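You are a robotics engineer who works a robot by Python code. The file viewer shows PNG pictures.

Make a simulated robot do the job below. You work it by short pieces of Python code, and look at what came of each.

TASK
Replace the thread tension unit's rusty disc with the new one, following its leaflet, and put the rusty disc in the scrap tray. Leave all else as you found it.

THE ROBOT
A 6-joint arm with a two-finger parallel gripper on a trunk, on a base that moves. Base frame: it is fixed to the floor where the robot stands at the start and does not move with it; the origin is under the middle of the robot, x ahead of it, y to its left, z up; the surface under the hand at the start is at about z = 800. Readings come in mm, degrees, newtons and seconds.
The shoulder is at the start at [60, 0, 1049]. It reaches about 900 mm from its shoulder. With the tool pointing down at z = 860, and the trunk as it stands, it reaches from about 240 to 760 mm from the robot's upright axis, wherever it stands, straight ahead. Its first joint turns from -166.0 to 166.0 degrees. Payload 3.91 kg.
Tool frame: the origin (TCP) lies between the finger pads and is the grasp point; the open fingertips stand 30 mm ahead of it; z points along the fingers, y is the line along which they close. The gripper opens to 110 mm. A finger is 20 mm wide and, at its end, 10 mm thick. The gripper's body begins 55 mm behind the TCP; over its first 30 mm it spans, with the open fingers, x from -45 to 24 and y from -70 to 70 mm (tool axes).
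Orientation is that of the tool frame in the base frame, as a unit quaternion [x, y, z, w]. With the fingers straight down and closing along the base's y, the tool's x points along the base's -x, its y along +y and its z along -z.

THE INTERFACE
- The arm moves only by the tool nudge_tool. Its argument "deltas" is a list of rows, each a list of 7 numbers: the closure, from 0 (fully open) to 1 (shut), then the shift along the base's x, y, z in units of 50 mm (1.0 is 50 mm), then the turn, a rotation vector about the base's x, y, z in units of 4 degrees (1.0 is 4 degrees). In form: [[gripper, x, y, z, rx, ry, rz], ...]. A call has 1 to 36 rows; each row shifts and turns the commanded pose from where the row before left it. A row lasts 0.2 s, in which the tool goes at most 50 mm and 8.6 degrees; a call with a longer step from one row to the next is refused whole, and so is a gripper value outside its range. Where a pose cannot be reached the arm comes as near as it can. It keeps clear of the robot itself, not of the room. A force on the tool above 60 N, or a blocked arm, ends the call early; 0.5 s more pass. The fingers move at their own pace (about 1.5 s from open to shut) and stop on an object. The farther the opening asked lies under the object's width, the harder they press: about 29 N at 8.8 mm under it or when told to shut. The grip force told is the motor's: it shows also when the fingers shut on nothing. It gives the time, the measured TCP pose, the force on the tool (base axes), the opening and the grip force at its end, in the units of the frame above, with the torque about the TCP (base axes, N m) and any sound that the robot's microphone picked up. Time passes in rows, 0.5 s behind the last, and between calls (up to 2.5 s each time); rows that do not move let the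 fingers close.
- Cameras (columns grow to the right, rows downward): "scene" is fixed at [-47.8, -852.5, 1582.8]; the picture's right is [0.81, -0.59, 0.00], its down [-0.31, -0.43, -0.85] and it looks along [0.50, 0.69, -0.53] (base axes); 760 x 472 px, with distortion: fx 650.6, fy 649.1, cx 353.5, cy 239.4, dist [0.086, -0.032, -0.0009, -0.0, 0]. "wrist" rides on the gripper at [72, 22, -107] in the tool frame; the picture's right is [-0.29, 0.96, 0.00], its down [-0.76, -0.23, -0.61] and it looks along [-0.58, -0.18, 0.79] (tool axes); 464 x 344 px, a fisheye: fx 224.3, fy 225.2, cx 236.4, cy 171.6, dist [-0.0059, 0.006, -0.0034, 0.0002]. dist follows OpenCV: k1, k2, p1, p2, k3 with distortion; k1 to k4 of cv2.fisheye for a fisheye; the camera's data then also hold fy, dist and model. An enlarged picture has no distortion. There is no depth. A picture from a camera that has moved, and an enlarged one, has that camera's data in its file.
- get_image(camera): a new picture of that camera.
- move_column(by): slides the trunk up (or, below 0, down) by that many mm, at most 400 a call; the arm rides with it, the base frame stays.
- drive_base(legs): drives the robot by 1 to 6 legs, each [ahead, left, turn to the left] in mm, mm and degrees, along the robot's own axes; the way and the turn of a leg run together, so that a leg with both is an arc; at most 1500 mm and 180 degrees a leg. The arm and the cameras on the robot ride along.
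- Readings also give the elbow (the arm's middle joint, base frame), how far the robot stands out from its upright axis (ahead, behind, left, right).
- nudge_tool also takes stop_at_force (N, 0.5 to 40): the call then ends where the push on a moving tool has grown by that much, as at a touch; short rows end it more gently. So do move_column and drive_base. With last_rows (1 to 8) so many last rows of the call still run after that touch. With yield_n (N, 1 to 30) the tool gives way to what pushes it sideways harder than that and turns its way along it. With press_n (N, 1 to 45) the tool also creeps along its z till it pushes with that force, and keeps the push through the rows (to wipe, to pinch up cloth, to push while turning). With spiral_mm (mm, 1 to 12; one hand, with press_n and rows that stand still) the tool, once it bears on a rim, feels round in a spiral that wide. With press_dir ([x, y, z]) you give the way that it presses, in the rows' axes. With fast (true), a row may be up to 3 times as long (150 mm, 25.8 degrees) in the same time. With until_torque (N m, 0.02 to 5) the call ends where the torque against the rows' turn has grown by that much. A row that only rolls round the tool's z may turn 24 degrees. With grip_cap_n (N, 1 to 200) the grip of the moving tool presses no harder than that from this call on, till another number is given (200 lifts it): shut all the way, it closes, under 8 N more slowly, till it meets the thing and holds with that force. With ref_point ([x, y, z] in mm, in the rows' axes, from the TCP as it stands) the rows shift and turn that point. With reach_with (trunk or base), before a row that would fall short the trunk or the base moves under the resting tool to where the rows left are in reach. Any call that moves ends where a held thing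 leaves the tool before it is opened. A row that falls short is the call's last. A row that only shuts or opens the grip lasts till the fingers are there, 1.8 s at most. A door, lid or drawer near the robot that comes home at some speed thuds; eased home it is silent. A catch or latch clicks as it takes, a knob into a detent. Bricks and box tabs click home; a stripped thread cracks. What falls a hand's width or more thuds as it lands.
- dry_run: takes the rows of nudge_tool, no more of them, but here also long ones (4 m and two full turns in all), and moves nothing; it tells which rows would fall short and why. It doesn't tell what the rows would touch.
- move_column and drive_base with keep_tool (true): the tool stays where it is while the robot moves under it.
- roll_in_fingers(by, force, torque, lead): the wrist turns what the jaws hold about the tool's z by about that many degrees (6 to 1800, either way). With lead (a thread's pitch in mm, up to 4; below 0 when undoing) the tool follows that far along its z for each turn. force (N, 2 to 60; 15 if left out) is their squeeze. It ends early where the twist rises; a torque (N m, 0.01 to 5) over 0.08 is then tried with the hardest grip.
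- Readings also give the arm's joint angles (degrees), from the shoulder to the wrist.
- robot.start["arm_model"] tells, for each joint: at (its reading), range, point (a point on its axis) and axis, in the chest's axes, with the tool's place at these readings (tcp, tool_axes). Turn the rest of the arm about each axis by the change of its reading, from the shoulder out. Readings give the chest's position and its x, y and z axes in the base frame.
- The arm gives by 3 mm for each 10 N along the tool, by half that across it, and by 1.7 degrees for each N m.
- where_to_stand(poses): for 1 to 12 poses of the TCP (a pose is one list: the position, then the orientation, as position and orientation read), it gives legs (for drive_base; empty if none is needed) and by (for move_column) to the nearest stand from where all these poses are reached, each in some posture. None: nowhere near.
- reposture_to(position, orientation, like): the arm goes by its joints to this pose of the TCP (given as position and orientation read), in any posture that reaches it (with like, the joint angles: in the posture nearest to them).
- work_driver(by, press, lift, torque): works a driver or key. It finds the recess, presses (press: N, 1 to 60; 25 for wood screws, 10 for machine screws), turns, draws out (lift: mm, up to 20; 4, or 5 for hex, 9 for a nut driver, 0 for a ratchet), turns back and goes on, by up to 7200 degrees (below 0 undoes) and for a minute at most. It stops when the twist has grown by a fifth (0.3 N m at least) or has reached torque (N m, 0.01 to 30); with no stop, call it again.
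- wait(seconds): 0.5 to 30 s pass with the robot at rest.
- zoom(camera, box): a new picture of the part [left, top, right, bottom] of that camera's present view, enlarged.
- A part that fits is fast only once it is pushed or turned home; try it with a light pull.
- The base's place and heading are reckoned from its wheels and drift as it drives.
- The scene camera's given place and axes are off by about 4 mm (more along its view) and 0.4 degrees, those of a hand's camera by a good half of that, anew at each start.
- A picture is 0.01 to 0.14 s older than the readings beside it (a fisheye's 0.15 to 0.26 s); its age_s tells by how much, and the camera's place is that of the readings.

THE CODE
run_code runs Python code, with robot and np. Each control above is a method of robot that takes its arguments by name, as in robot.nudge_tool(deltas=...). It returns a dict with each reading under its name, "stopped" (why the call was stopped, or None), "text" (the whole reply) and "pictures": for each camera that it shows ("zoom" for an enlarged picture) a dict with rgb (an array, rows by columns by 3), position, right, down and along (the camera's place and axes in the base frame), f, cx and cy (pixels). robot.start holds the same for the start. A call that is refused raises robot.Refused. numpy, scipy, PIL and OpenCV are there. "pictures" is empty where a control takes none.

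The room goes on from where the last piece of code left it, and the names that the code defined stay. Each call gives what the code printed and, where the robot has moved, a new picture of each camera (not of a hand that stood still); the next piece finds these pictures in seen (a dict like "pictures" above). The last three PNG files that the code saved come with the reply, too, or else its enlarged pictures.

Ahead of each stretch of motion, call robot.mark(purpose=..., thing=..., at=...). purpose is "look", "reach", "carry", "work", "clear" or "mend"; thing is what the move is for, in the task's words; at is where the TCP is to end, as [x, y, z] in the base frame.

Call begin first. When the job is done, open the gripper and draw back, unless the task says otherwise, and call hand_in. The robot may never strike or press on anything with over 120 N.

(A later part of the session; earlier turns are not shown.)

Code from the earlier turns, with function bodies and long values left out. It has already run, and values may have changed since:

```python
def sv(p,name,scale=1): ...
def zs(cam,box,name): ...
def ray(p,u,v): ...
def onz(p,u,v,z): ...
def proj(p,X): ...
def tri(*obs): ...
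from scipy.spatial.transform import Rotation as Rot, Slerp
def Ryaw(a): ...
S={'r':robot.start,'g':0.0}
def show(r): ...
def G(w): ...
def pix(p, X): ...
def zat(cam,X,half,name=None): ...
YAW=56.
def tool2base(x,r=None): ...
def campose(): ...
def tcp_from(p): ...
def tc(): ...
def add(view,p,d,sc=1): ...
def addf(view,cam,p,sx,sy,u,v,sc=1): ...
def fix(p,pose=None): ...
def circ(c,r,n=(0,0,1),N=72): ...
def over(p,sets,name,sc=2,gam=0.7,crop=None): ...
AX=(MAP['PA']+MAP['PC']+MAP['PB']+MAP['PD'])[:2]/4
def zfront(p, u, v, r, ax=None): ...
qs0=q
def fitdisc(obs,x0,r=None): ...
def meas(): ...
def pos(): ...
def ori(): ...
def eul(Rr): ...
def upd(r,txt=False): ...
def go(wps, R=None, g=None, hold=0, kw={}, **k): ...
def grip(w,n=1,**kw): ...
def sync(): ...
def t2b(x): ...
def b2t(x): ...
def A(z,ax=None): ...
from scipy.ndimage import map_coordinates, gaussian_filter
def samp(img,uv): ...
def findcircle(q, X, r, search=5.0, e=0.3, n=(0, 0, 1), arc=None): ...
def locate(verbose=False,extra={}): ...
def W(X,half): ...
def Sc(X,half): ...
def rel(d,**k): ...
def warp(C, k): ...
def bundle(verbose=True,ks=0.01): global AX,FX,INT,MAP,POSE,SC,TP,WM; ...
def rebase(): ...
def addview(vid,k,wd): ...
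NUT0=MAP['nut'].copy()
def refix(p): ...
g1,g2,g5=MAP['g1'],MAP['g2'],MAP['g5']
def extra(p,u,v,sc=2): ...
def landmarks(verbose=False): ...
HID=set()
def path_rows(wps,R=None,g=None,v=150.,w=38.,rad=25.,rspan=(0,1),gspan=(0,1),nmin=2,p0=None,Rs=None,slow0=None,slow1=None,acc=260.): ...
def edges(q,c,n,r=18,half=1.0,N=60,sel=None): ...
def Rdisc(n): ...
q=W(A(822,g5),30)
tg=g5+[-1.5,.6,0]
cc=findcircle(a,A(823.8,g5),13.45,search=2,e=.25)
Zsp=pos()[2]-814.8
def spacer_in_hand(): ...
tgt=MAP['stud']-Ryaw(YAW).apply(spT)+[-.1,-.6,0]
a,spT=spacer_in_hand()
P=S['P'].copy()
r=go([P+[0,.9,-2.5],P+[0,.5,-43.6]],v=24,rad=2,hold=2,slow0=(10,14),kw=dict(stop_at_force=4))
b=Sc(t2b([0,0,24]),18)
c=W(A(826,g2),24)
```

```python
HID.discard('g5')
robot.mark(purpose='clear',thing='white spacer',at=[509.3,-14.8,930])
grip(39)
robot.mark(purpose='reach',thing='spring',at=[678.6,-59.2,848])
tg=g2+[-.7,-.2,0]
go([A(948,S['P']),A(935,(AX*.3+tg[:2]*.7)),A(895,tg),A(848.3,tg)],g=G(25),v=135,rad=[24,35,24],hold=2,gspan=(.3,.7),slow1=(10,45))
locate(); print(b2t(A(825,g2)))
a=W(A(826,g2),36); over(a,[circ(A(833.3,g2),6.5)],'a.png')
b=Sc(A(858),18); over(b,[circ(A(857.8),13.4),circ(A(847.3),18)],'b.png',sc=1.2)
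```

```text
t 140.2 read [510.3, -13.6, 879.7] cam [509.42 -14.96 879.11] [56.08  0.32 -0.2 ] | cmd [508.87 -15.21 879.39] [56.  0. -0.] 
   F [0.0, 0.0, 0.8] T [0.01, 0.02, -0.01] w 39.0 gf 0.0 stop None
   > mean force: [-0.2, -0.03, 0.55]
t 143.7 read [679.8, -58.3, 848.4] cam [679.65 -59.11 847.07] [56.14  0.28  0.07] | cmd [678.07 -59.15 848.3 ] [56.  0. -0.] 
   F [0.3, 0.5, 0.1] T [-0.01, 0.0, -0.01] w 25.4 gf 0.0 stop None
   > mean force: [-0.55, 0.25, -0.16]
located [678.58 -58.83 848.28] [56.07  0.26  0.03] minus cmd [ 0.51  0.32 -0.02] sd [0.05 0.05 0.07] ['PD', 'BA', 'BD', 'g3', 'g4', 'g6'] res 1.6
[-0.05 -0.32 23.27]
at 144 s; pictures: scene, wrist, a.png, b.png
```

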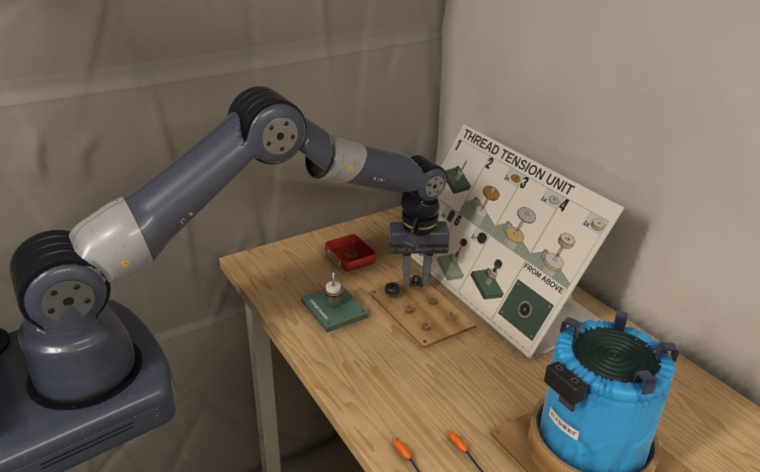

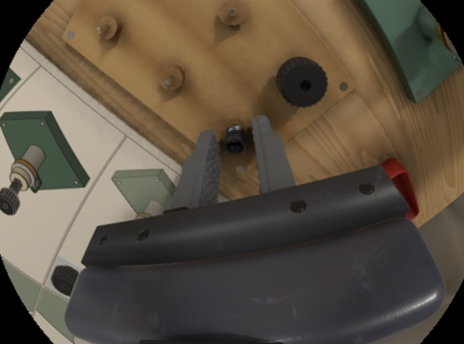

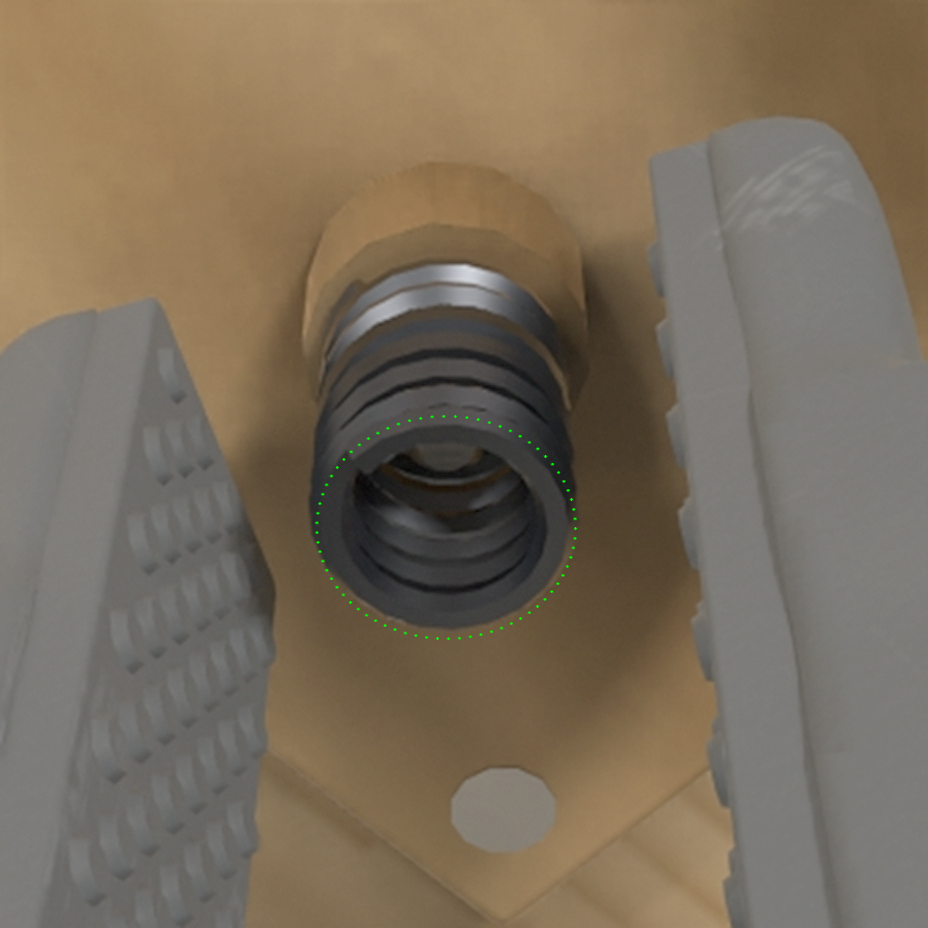

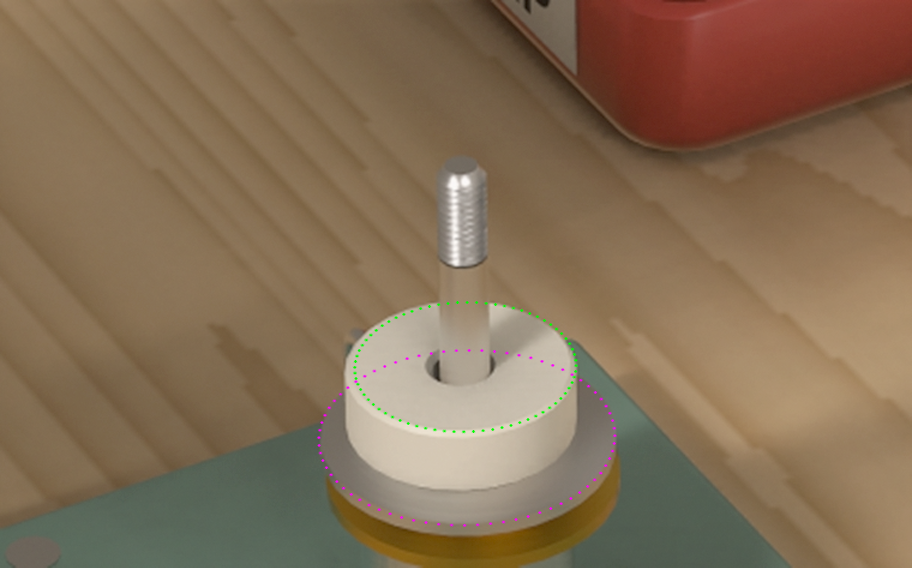

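```python
r=grip(0,n=2,grip_cap_n=10); locate(); Zspring=pos()[2]-814.8; print(Zspring)
assert 10<r['gripper_width']<15
robot.mark(purpose='carry',thing='spring, onto the stud',at=[509.3,-14.8,891.4])
tgt=MAP['stud']+[0,-.3,Zspring]
go([A(905,S['P']),A(950,AX*.55+g2[:2]*.45),A(950,tgt),A(tgt[2]+4,tgt)],v=130,rad=[30,35,20],hold=2,slow0=(14,35),slow1=(10,35))
locate()
a=W(t2b([0,0,28]),36); over(a,[circ(t2b([0,0,Zspring-19]),6.7),circ(t2b([0,0,Zspring-1]),6.7)],'a.png')
b=Sc(A(892),16); over(b,[circ(t2b([0,0,Zspring-19]),6.7),circ(t2b([0,0,Zspring-1]),6.7)],'b.png',sc=1.5)
print('spring bottom - stud',t2b([0,0,Zspring])-MAP['stud'])
```

```text
t 145.3 read [678.8, -57.3, 849.7] cam [679.51 -57.39 848.88] [56.05  0.13 -0.35] | cmd [678.07 -59.15 848.3 ] [56.  0. -0.] 
   F [-0.3, -0.2, 0.3] T [-0.02, -0.04, -0.03] w 13.0 gf 7.7 stop None
   > mean force: [0.04, -0.24, -0.11]
located [679.05 -57.99 848.31] [56.05  0.16 -0.38] minus cmd [0.98 1.16 0.01] sd [0.05 0.05 0.07] ['PD', 'BA', 'BC', 'BD', 'g3', 'g4', 'g6'] res 2.4
33.50919293435129
t 148.8 read [509.5, -12.8, 925.4] cam [508.88 -14.76 924.42] [56.08  0.5  -0.09] | cmd [509.32 -15.05 924.74] [56.  0. -0.] 
   F [0.8, -0.1, 0.2] T [-0.02, 0.01, 0.0] w 13.0 gf 8.2 stop None
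   > mean force: [-0.03, -0.03, 0.09]
located [509.19 -14.76 924.76] [56.11  0.49 -0.09] minus cmd [-0.13  0.29  0.02] sd [0.12 0.15 0.17] ['PA', 'PB', 'PC', 'BA', 'BB', 'BD'] res 0.6
spring bottom - stud [-0.42 -0.06  4.03]
at 149 s; pictures: scene, wrist, a.png, b.png
```

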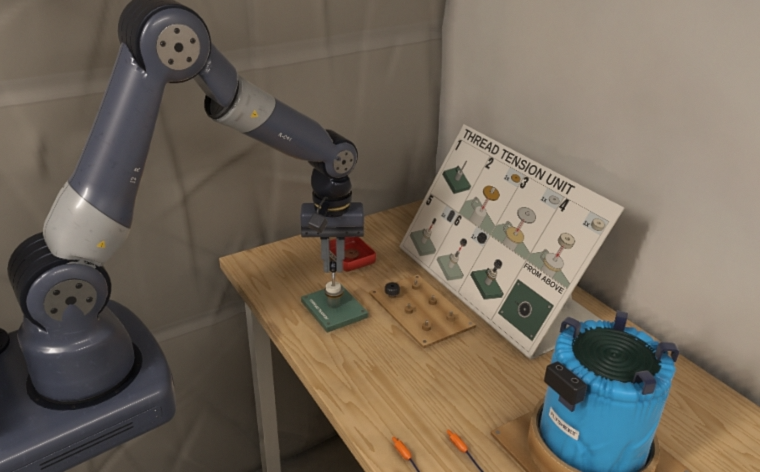

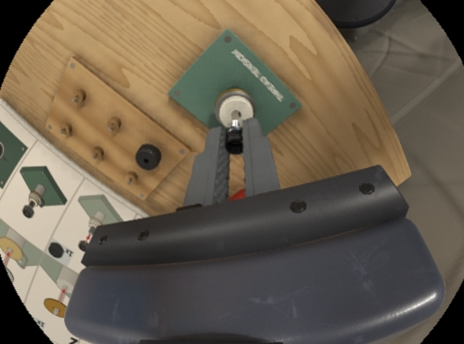

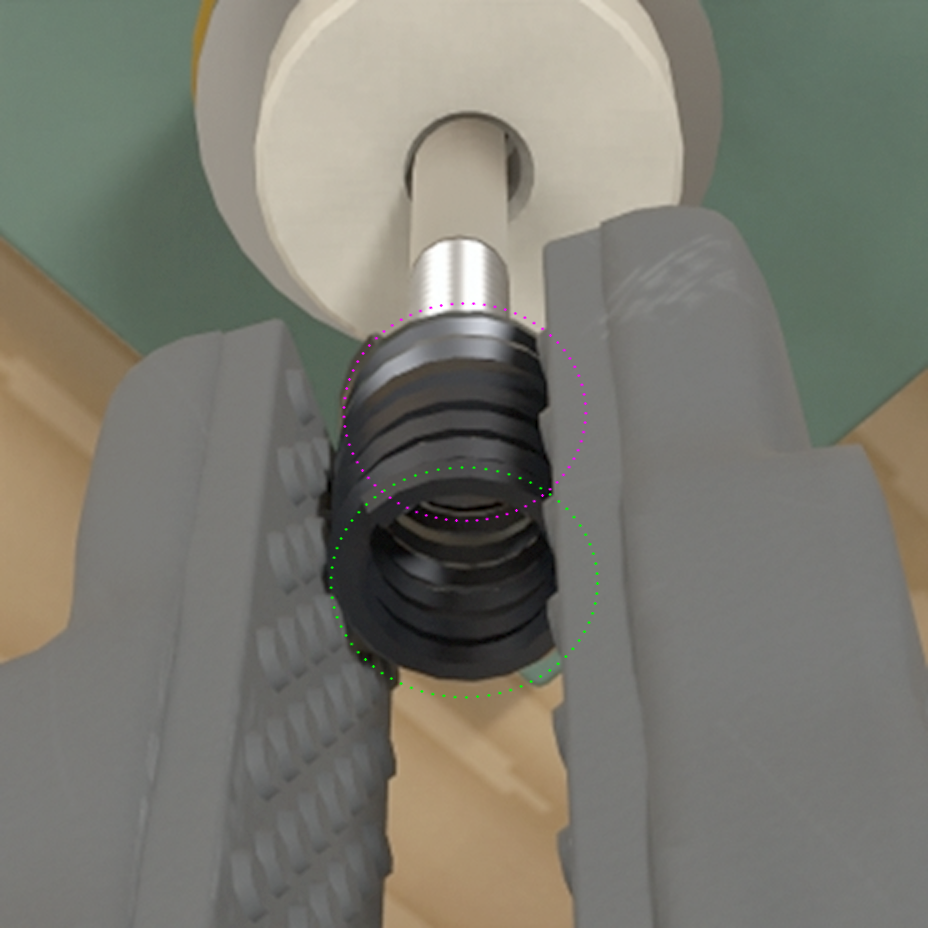

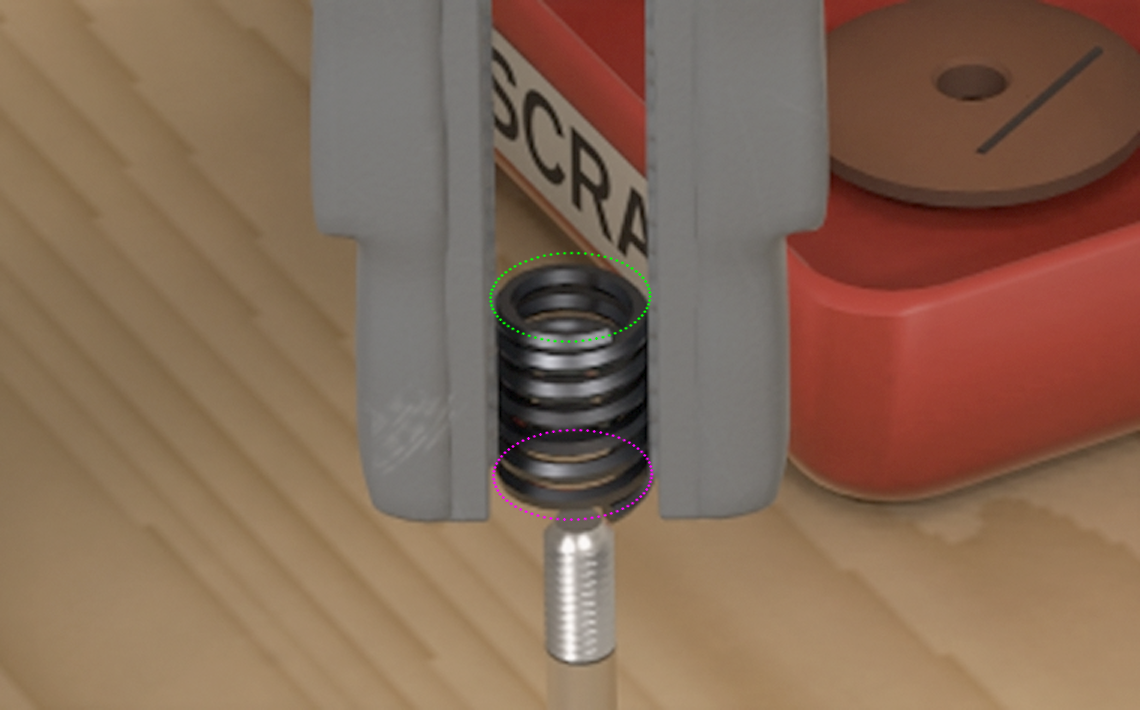

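```python
P=S['P'].copy()
r=go([P+[.4,.15,-2.5],P+[.2,-.15,-33.4]],v=24,rad=2,hold=2,slow0=(8,14),kw=dict(stop_at_force=3))
locate(); print('spring bottom',t2b([0,0,Zspring])-A(857.8))
b=Sc(A(868),18); over(b,[circ(A(857.8),13.4),circ(A(876.8),6.7)],'b.png',sc=1.3)
c=W(A(826,g1),26); cc=findcircle(c,A(830.8,g1),3.3,search=2); print(cc[0]-g1,cc[1:]); over(c,[circ(A(830.8,g1),13)],'c.png',sc=1.5)
q=Sc(A(826,g1),16); c2=findcircle(q,A(830.8,g1),3.3,search=2); print(c2[0]-g1,c2[1:]); print(tri((c,*proj(c,cc[0])[0]),(q,*proj(q,c2[0])[0])),g1)
```

```text
t 151.2 read [509.9, -13.1, 893.0] cam [509.87 -14.25 892.56] [56.18  0.62 -0.14] | cmd [509.52 -15.2  891.34] [56.  0. -0.] 
   F [0.4, 0.1, -0.3] T [0.0, -0.02, 0.02] w 13.0 gf 8.3 stop None
   > mean force: [0.14, 0.28, -0.32]
located [509.67 -13.75 892.48] [56.1   0.49 -0.17] minus cmd [0.15 1.45 1.14] sd [0.08 0.09 0.14] ['PA', 'PB', 'PC', 'BA', 'BB', 'BC', 'BD'] res 1.0
spring bottom [0.05 0.91 1.17]
[ 0.04 -0.31  6.04] (np.float64(3.36035506047562), 1.0, 46.14786304012999)
[0.14 0.92 6.04] (np.float64(3.347902665887408), 0.9791666666666666, 31.069777179319548)
(array([622.03, -53.74, 831.91]), [0.05, 0.05]) [623.04 -53.38 824.76]
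at 151 s; pictures: scene, wrist, b.png, c.png
```

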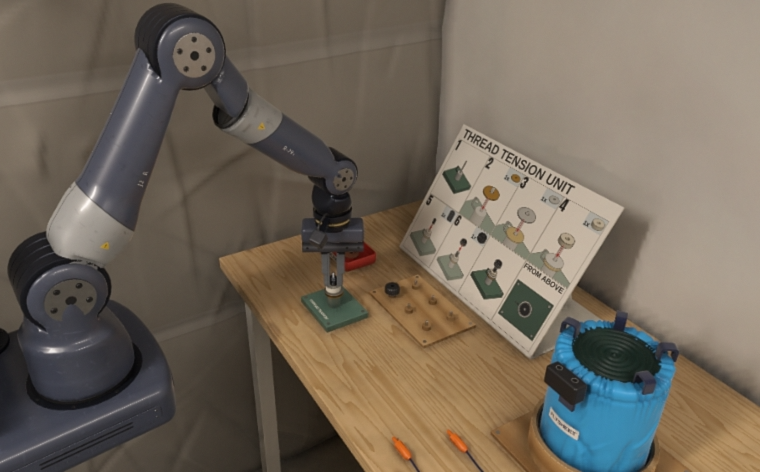

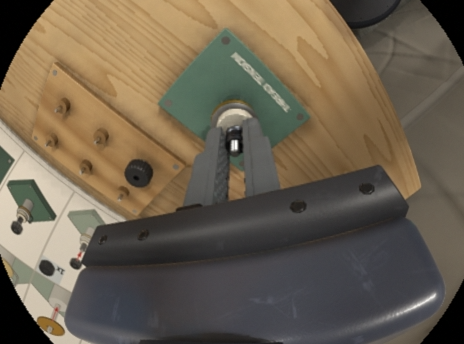

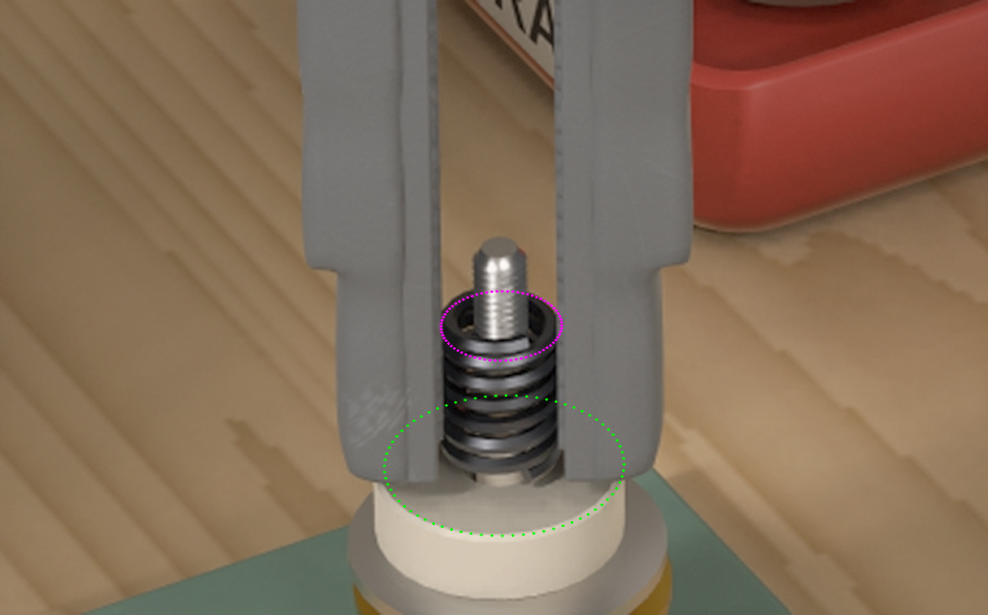

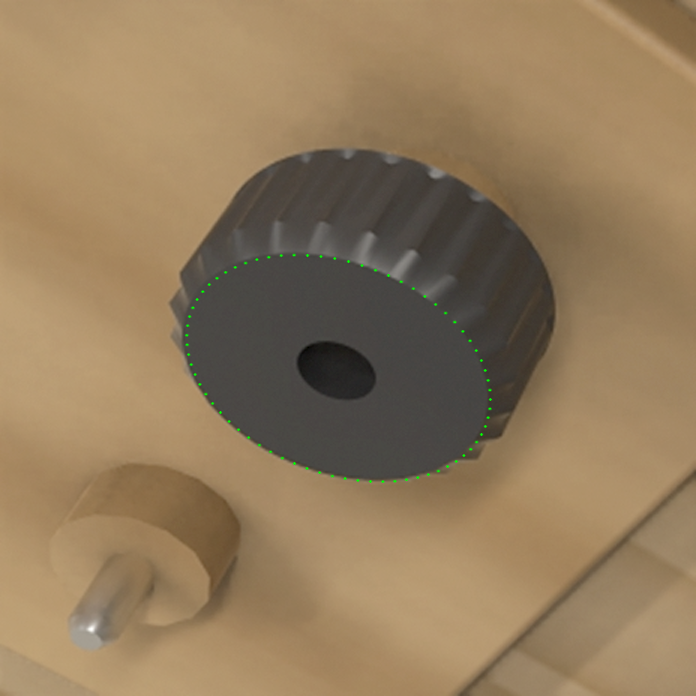

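```python
robot.mark(purpose='clear',thing='spring',at=[509.3,-14.8,930])
grip(26)
robot.mark(purpose='reach',thing='thumb nut',at=[622.2,-53.7,844.5])
tg=np.array([621.7,-54.2,0])
go([A(948,S['P']),A(938,(AX*.3+tg[:2]*.7)),A(895,tg),A(844.3,tg)],g=G(41),v=130,rad=[24,32,24],hold=2,gspan=(.25,.6),slow1=(10,45))
locate()
a=W(A(826,g1),42); cc=findcircle(a,A(831.8,g1),3.3,search=2); print(cc[0]-g1,cc[1:],'in tool',b2t(cc[0])); over(a,[circ(cc[0],13)],'a.png',sc=1.6)
b=Sc(A(868),18); over(b,[circ(A(857.8),13.4),circ(A(876.8),6.7)],'b.png',sc=1.3)
```

```text
t 151.8 read [510.9, -13.0, 893.7] cam [511.58 -13.29 892.91] [56.11  0.49 -0.12] | cmd [509.52 -15.2  891.34] [56.  0. -0.] 
   F [0.6, -0.5, 0.4] T [-0.01, 0.0, -0.04] w 25.7 gf 0.2 stop None
   > mean force: [-0.09, -0.01, -0.1]
t 155.1 read [623.2, -53.1, 844.3] cam [623.33 -53.01 843.28] [56.11  0.14  0.03] | cmd [621.7 -54.2 844.3] [56.  0. -0.] 
   F [-0.9, 0.1, 0.3] T [-0.03, -0.03, -0.02] w 40.9 gf 0.1 stop None
   > mean force: [0.24, -0.2, 0.03]
located [622.48 -53.02 843.56] [56.1   0.2  -0.04] minus cmd [ 0.78  1.18 -0.74] sd [0.05 0.05 0.07] ['PC', 'PD', 'BC', 'g3', 'g4', 'g5', 'g6'] res 1.6
[-0.9  -0.35  7.04] (np.float64(3.3532438962831), 1.0, 21.963483076974214) in tool [ 0.76 -0.15 11.76]
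at 155 s; pictures: scene, wrist, a.png, b.png
```

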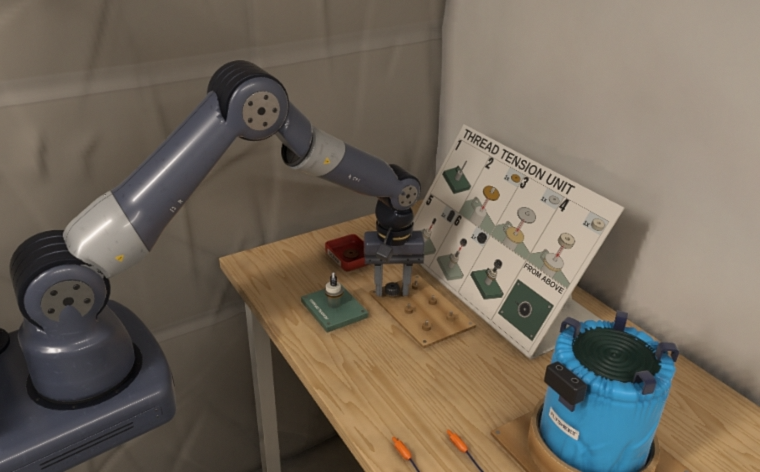

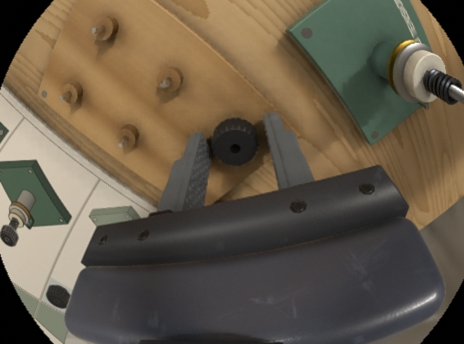

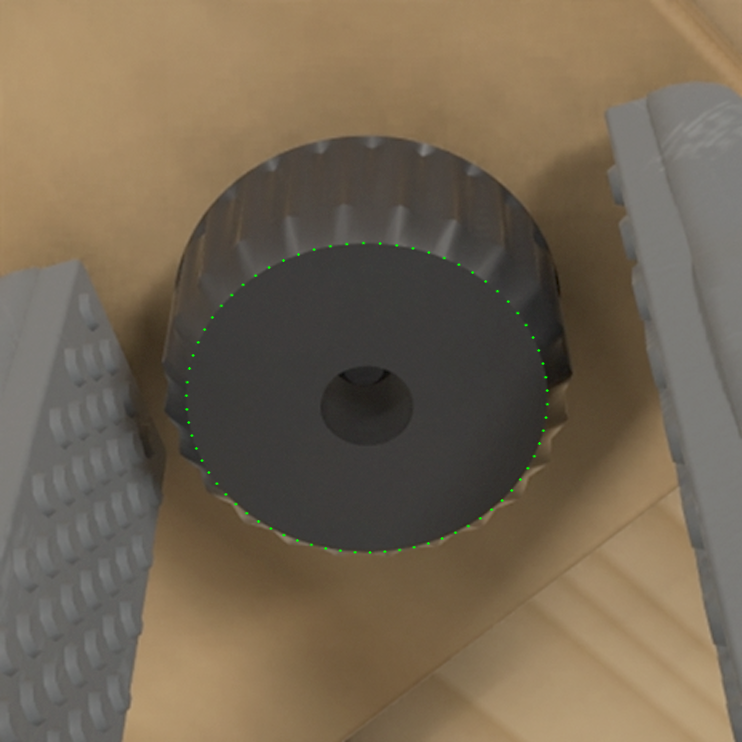

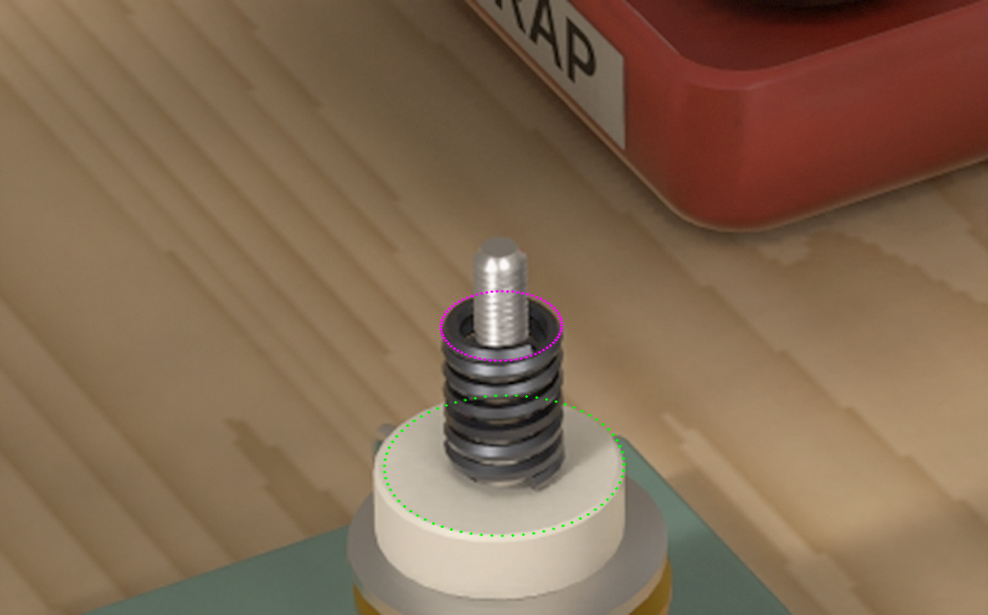

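```python
rel([-.55,-.75,0],g=G(37))
r=grip(0,n=2,grip_cap_n=16); locate(); Zn=pos()[2]-831.8; print(Zn)
def nut_in_hand():
    a=W(t2b([0,0,18]),42); cc=findcircle(a,t2b([0,0,Zn]),3.35,search=2,n=-ori().apply([0,0,1])); print(b2t(cc[0]),cc[1:]); return a,b2t(cc[0])
a,nT=nut_in_hand()
assert 26<r['gripper_width']<32
robot.mark(purpose='carry',thing='thumb nut, onto the stud',at=[509.3,-14.8,910.5])
tgt=MAP['stud']-Ryaw(YAW).apply(nT+[0,0,17])+[0,-.4,0]
go([A(900,S['P']),A(945,AX*.55+g1[:2]*.45),A(945,tgt),A(tgt[2]+3.5,tgt)],v=125,rad=[28,30,20],hold=2,slow0=(14,35),slow1=(10,35))
locate(); a,nT=nut_in_hand()
over(a,[circ(t2b(nT),13)],'a.png',sc=1.6)
b=Sc(A(893),16); over(b,[circ(t2b(nT),13),circ(MAP['stud'],2,N=16)],'b.png',sc=1.5)
print('nut bottom - stud',t2b(nT+[0,0,17])-MAP['stud'])
```

```text
t 155.7 read [621.8, -54.0, 844.6] cam [621.25 -53.29 843.58] [56.17  0.32  0.01] | cmd [621.15 -54.95 844.3 ] [56.  0. -0.] 
   F [0.4, 0.9, -0.4] T [0.0, 0.01, 0.0] w 38.0 gf 0.2 stop None
t 156.9 read [621.6, -53.9, 845.1] cam [622.3  -53.99 845.06] [56.2   0.44 -0.11] | cmd [621.15 -54.95 844.3 ] [56.  0. -0.] 
   F [0.5, 0.3, 0.2] T [-0.02, -0.02, -0.02] w 28.6 gf 13.8 stop None
   > mean force: [0.15, 0.0, 0.02]
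located [621.23 -54.43 844.33] [56.09  0.47 -0.18] minus cmd [0.08 0.52 0.03] sd [0.05 0.04 0.07] ['PC', 'PD', 'BC', 'g3', 'g4', 'g5', 'g6'] res 1.0
12.530427762824274
[-2.34 -0.1  12.53] (np.float64(3.3663502308039437), 1.0, 22.41644379507934)
t 160.2 read [507.8, -15.5, 921.5] cam [509.31 -15.65 920.41] [56.08  0.49 -0.24] | cmd [507.93 -17.03 920.26] [56.  0. -0.] 
   F [0.8, 0.9, 0.4] T [-0.03, 0.0, -0.01] w 28.6 gf 14.0 stop None
   > mean force: [-0.36, -0.12, -0.02]
located [508.07 -15.2  921.08] [56.11  0.54 -0.16] minus cmd [0.14 1.84 0.82] sd [0.11 0.13 0.16] ['PA', 'PB', 'PC', 'BA', 'BB', 'BC', 'BD'] res 0.6
[-2.39 -0.1  12.53] (np.float64(3.3729217701435172), 1.0, 25.39256123250523)
nut bottom - stud [-0.11  1.39  4.3 ]
at 160 s; pictures: scene, wrist, a.png, b.png
```

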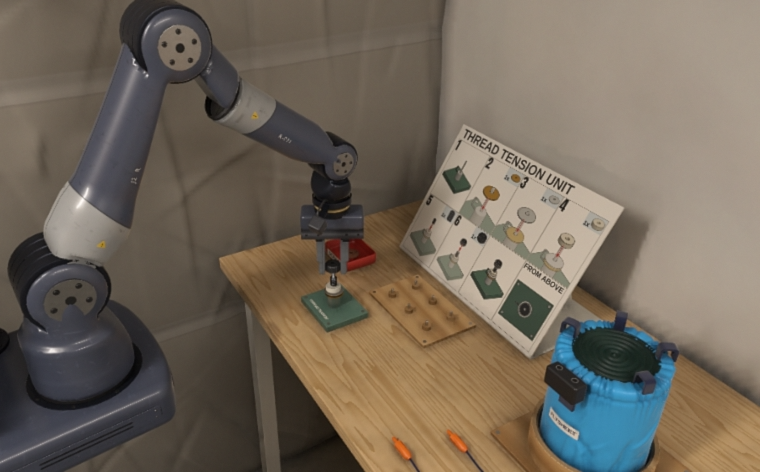

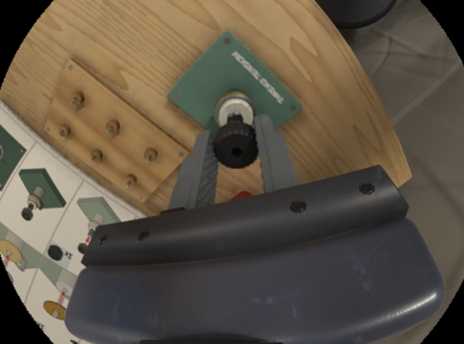

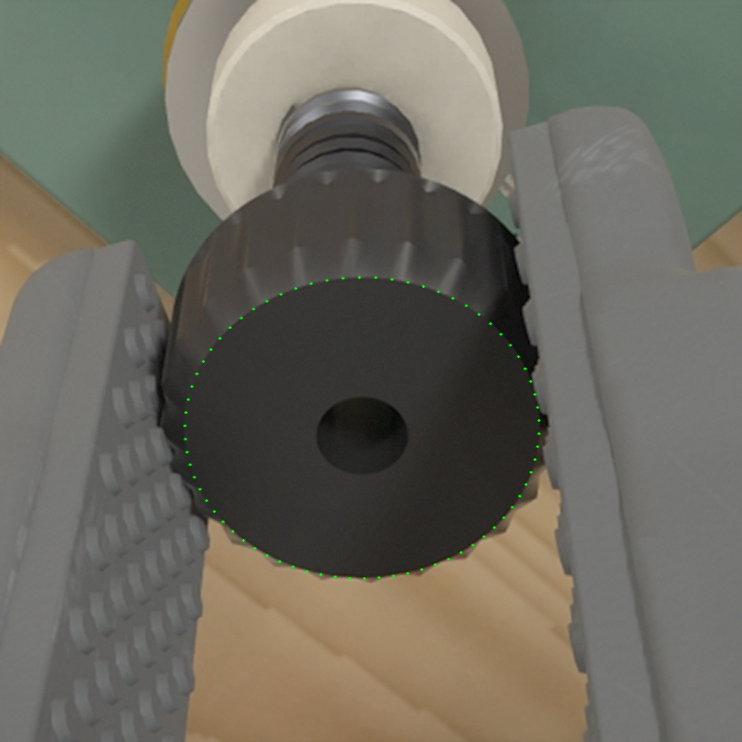

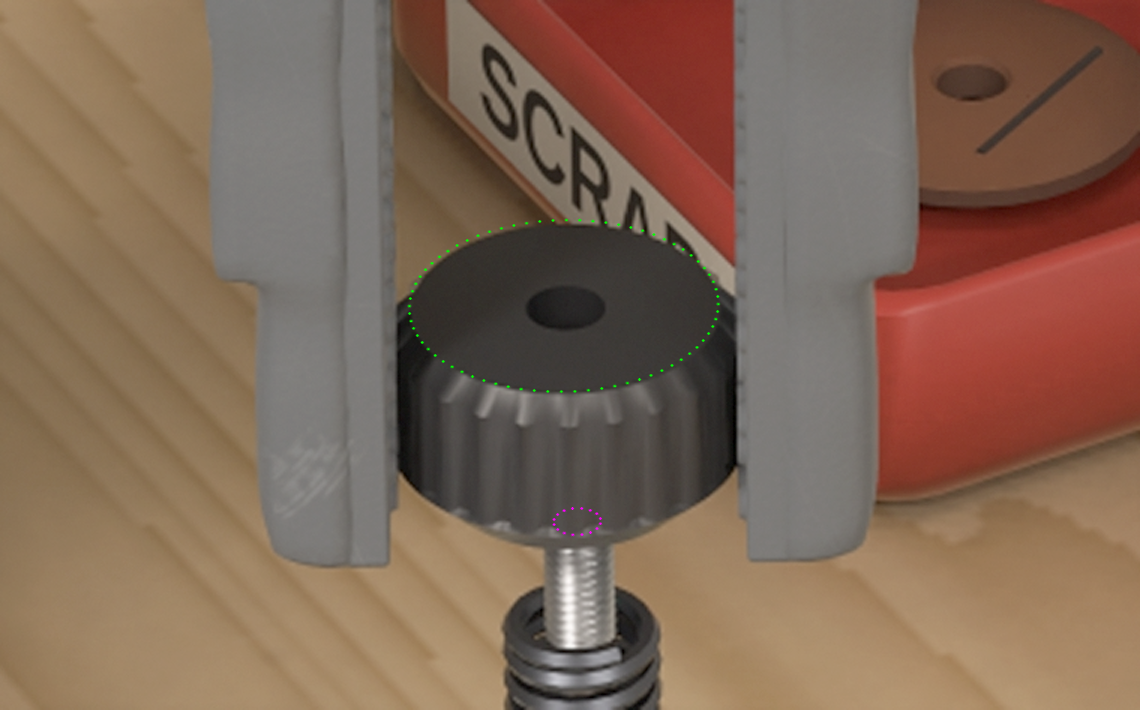

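```python
def edges2(q,c,n,r,half=.6,N=72,thr=4):
    img=gaussian_filter(q['rgb'].astype(float),(1,1,0)); U=circ([0,0,0],1,n,N); out=[]; rr=np.arange(r-half,r+half,.02)
    for u in U:
        uv=proj(q,c+rr[:,None]*u); d=np.linalg.norm(samp(img,proj(q,c+(rr[:,None]+.12)*u))-samp(img,proj(q,c+(rr[:,None]-.12)*u)),axis=-1); k=d.argmax()
        if d[k]>thr and 2<k<len(rr)-3: out.append(tuple((uv[k]+.5)*2-.5))
    return out
nz=-ori().apply([0,0,1]); c0=t2b(nT)
ca=findcircle(a,c0,3.35,search=1.5,n=nz); cb=findcircle(b,c0,3.35,search=1.5,n=nz)
X,e=tri((a,*proj(a,ca[0])[0]),(b,*proj(b,cb[0])[0])); print(X,e,b2t(X))
nc,nn=fitdisc([(a,edges2(a,X,nz,13)),(b,edges2(b,X,nz,13))],[*X,0,0,13]); print(b2t(nc),ori().inv().apply(nn).round(3).tolist())
print('bottom - stud',nc-17*nn-MAP['stud'])
over(b,[circ(nc,13,nn),circ(nc-2*nn,15,nn),circ(nc-13.3*nn,15,nn),circ(nc-17*nn,12.5,nn)],'b.png',sc=1.5)
q0=refix(qs0); over(q0,[circ(NUT0,13),circ(NUT0-[0,0,2],15),circ(NUT0-[0,0,13.3],15),circ(NUT0-[0,0,17],12.5)],'c.png',sc=1.8)
```

```text
[509.7  -13.04 907.85] [0.0, 0.0] [-2.8  -0.23 13.21]
centre [509.72 -13.01 907.84] n [0.008, 0.011, 1.0] tilt 0.7655124888473003 az 54.02733907468158 r 13.155607958538134 rms 0.09783081292571584
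[-2.84 -0.23 13.22] [-0.006, 0.006, -1.0]
bottom - stud [0.27 1.56 3.61]
at 160 s; pictures: b.png, c.png
```

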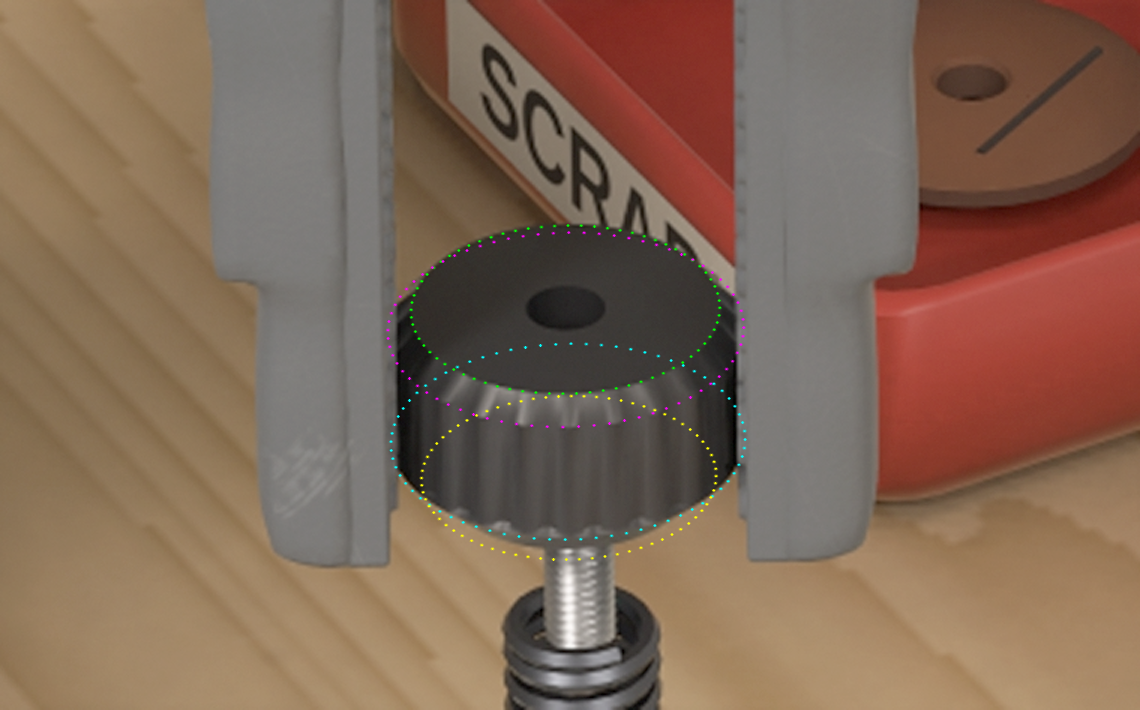

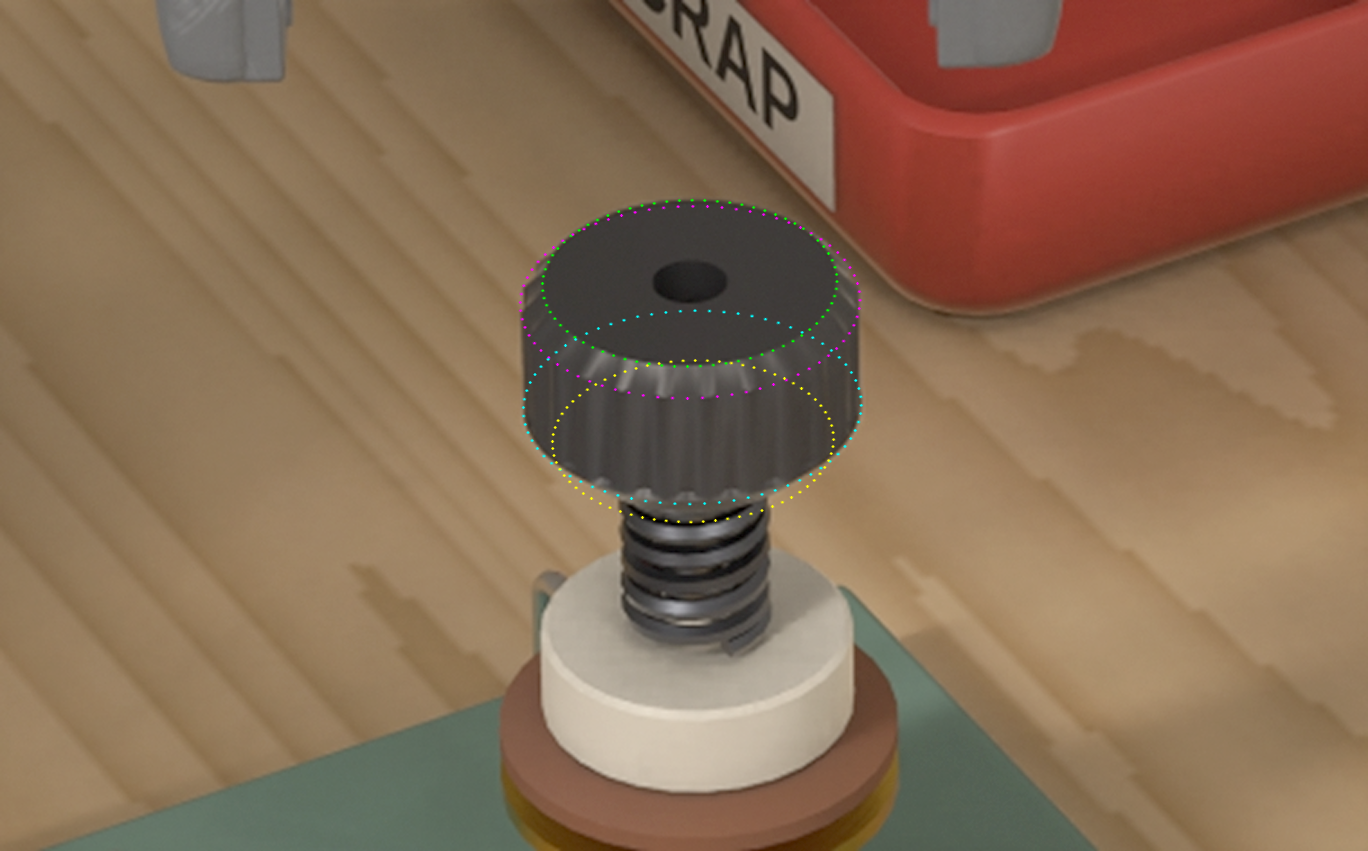

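```python
nT=np.array([-2.65,-.17,12.95]); Zn=nT[2]
P=S['P'].copy(); Rl=Rot.from_rotvec([.3,-.35,0],degrees=True)*Ryaw(YAW)
r=go([P+[-.35,-1.35,-2],P+[-.35,-1.35,-10.5]],Rl,v=9,rad=1.5,rspan=(0,.3),hold=2,kw=dict(stop_at_force=3))
locate(); a,nT2=nut_in_hand(); print('nut top - start',t2b(nT2)-NUT0)
b=Sc(A(886),16); over(b,[circ(t2b(nT2),13),circ(NUT0,13)],'b.png',sc=1.5)
```

```text
t 162.3 read [508.1, -16.3, 911.5] cam [508.06 -17.1  912.42] [56.2  -0.24  0.09] | cmd [507.58 -18.38 909.76] [56.   -0.35  0.3 ] 
   F [-0.7, 1.9, -1.2] T [0.02, 0.02, -0.06] w 28.6 gf 14.2 stop stopped in row 8: the force on the tool changed by as much as was asked; the commanded pose now lies on the row's line, as far along as the tool got
   > stopped in row 8: the force on the tool changed by as much as was asked; the commanded pose now lies on the row's line, as far along as the tool got
located [507.82 -16.82 911.33] [56.12 -0.19  0.03] minus cmd [0.24 1.57 1.57] sd [0.11 0.13 0.16] ['PA', 'PB', 'PC', 'BA', 'BB', 'BD'] res 1.0
[-2.7  -0.12 12.95] (np.float64(3.3642449120717823), 1.0, 22.462127013218144)
nut top - start [0.14 0.12 3.73]
at 162 s; pictures: scene, wrist, b.png
```

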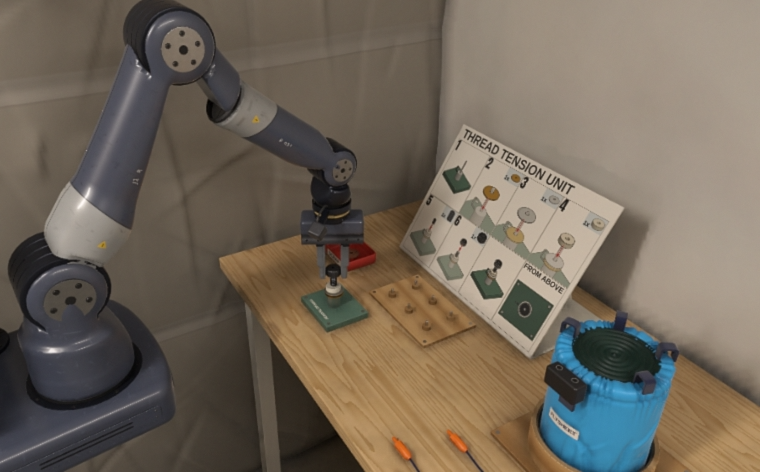

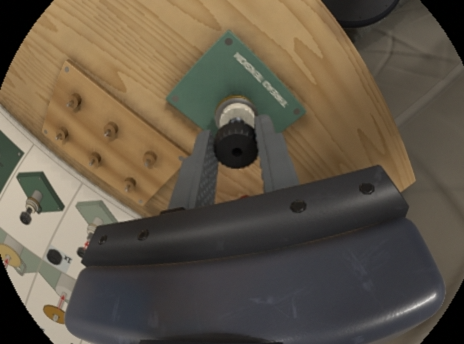

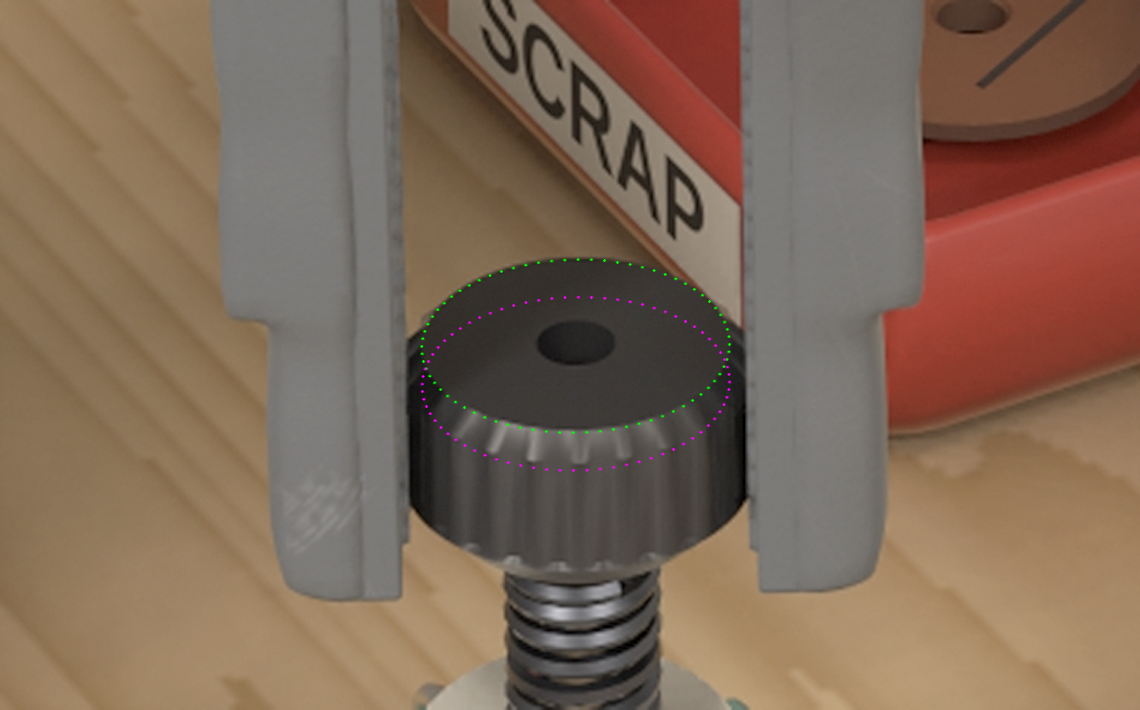

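```python
robot.mark(purpose='work',thing='thumb nut (screw it on)',at=[509.3,-14.8,907.6])
refp=A(890)-pos(); print(refp)
zax=S['R'].apply([0,0,1]); steps=np.array([3,6]+[8.4]*18+[6,3.8]); print(steps.sum())
dz=-steps/360.; dz[:2]-=.25
rows=[[1.0,0,0,float(d/50)]+[float(x) for x in zax*s/4] for s,d in zip(steps,dz)]
r=robot.nudge_tool(deltas=rows,ref_point=[float(x) for x in refp],until_torque=0.25)
S['R']=Rot.from_rotvec(zax*steps.sum(),degrees=True)*S['R']; upd(r); print(r['joint angles'])
locate(); a,nT2=nut_in_hand(); print('nut top - start',t2b(nT2)-NUT0)
def nut_height():
    b=Sc(A(886),16); cb=findcircle(b,NUT0+[0,0,1.5],3.35,search=5,e=.4); u,v=proj(b,cb[0])[0]; z,off=zfront(b,u,v,0); print('nut top above start',round(z-Z0,2),'side',off,cb[1:]); return b
cb=findcircle(q0,NUT0,3.35,search=2,e=.4); Z0=zfront(q0,*proj(q0,cb[0])[0],0)[0]; print(Z0)
b=nut_height(); over(b,[circ(NUT0,13)],'b.png',sc=1.5)
```

```text
[  1.52   2.06 -21.33]
170.00000000000003
t 167.0 read [510.7, -12.4, 910.8] cam [511.21 -12.78 910.88] [-113.96   -0.52    0.59] | cmd [507.58 -18.38 909.76] [-114.     -0.35    0.3 ] 
   F [2.0, -1.1, -1.6] T [-0.05, 0.08, 0.01] w 28.6 gf 14.0 stop None
[1.9, 38.9, 0.0, 90.1, 0.7, 50.5, 111.7]
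located [510.04 -12.92 910.56] [-113.05   -0.47    0.61] minus cmd [2.47 5.47 0.8 ] sd [0.18 0.17 0.17] ['PA', 'PC', 'PD', 'BA'] res 0.4
[-2.72 -0.13 12.95] (np.float64(3.3637070729959895), 1.0, 19.862776564228252)
nut top - start [-0.36 -0.47  2.92]
894.64
nut top above start 3.53 side -0.03 (np.float64(3.372352186498548), 1.0, 31.4170667998547)
at 167 s; pictures: scene, wrist, b.png
```

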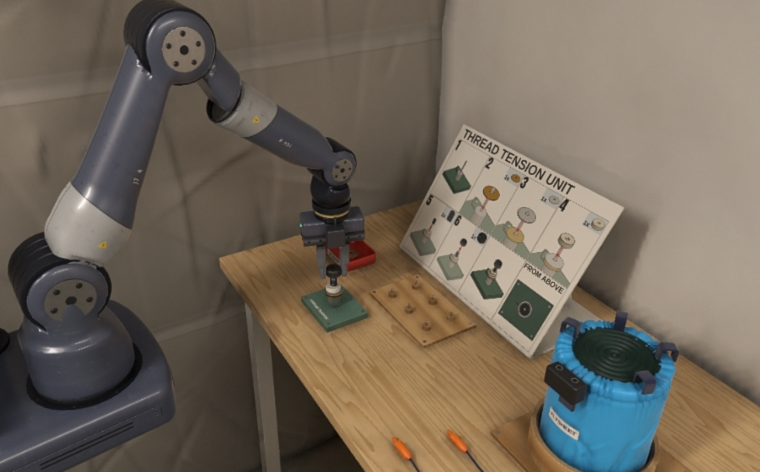

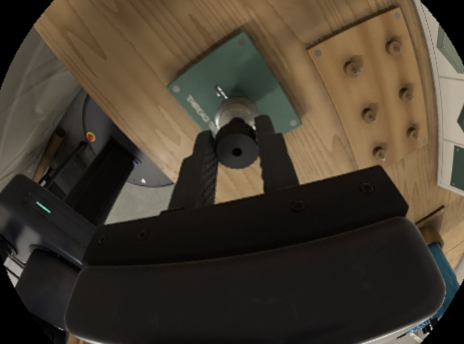

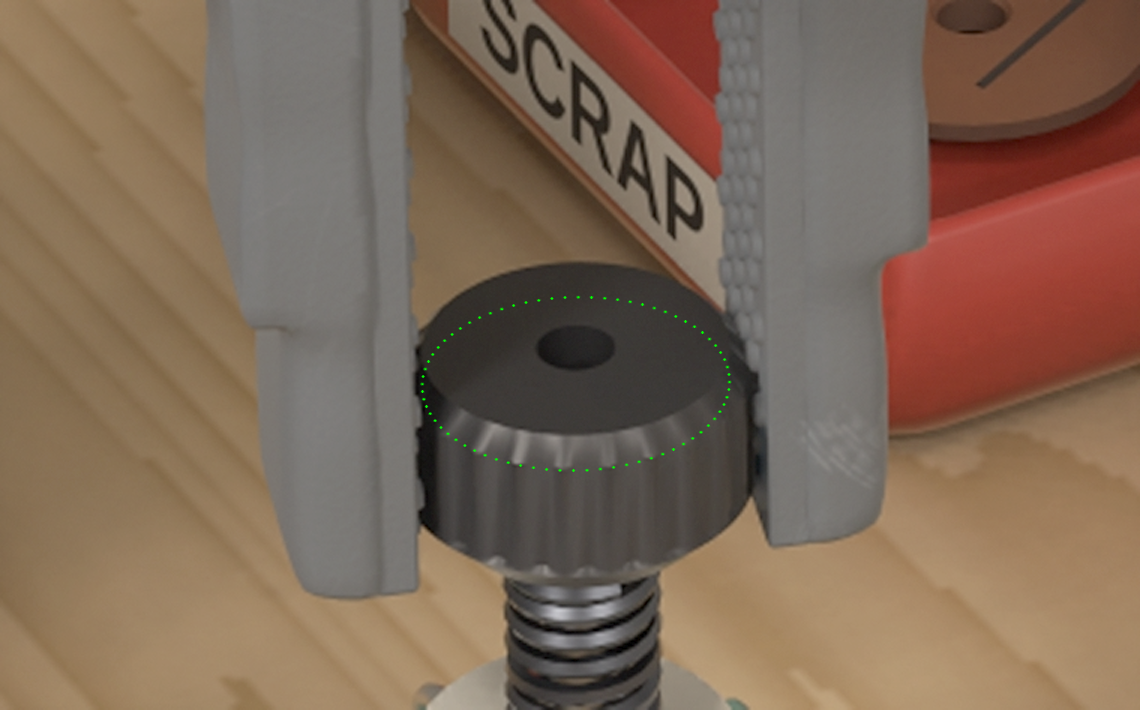

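```python
Rst=Rot.from_rotvec(zax*170,degrees=True)
moved=refp-Rst.apply(refp)+[0,0,dz.sum()]
want=np.array([1.4,2.2,-.6]); d=want-moved; print(d)
g=G(42); steps=[4,8,8,16,22,22,22,22,22,16,8]; print(sum(steps))
rows=[[g,0,0,0,0,0,0]]+[[g]+[float(x) for x in (d/3/50 if i<3 else np.zeros(3))]+[float(x) for x in -zax*s/4] for i,s in enumerate(steps)]
r=robot.nudge_tool(deltas=rows); S['g']=g; S['R']=Rst.inv()*S['R']; S['P']=A(910.7); upd(r)
upd(robot.wait(seconds=.5)); locate(); print('nut top in tool',b2t(NUT0+[0,0,3.5]),'mid',b2t(A(890)))
b=nut_height(); over(b,[circ(NUT0,13)],'b.png',sc=1.2)
```

```text
[-1.01 -1.9   0.34]
170
t 170.0 read [510.1, -14.0, 912.0] cam [510.27 -15.81 910.59] [56.27 -0.38 -0.11] | cmd [509.33 -14.76 910.7 ] [56.   -0.35  0.3 ] 
   F [-0.1, 0.3, 0.2] T [0.0, 0.0, -0.02] w 42.5 gf 0.1 stop None
t 170.5 read [510.0, -14.0, 912.1] cam [510.69 -15.08 911.19] [56.   -0.38 -0.  ] | cmd [509.33 -14.76 910.7 ] [56.   -0.35  0.3 ] 
   F [-0.4, 0.3, 0.2] T [0.0, -0.02, 0.0] w 42.5 gf 0.1 stop None
   > mean force: [-0.05, -0.23, 0.32]
located [509.22 -14.98 910.96] [56.14 -0.42 -0.08] minus cmd [-0.11 -0.22  0.26] sd [0.1  0.13 0.16] ['PA', 'PB', 'PC', 'BB', 'BD'] res 0.5
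nut top in tool [-0.21  0.12 12.8 ] mid [-0.19  0.17 20.96]
nut top above start 3.53 side -0.05 (np.float64(3.368508662326936), 1.0, 36.48807418616341)
at 171 s; pictures: scene, wrist, b.png
```

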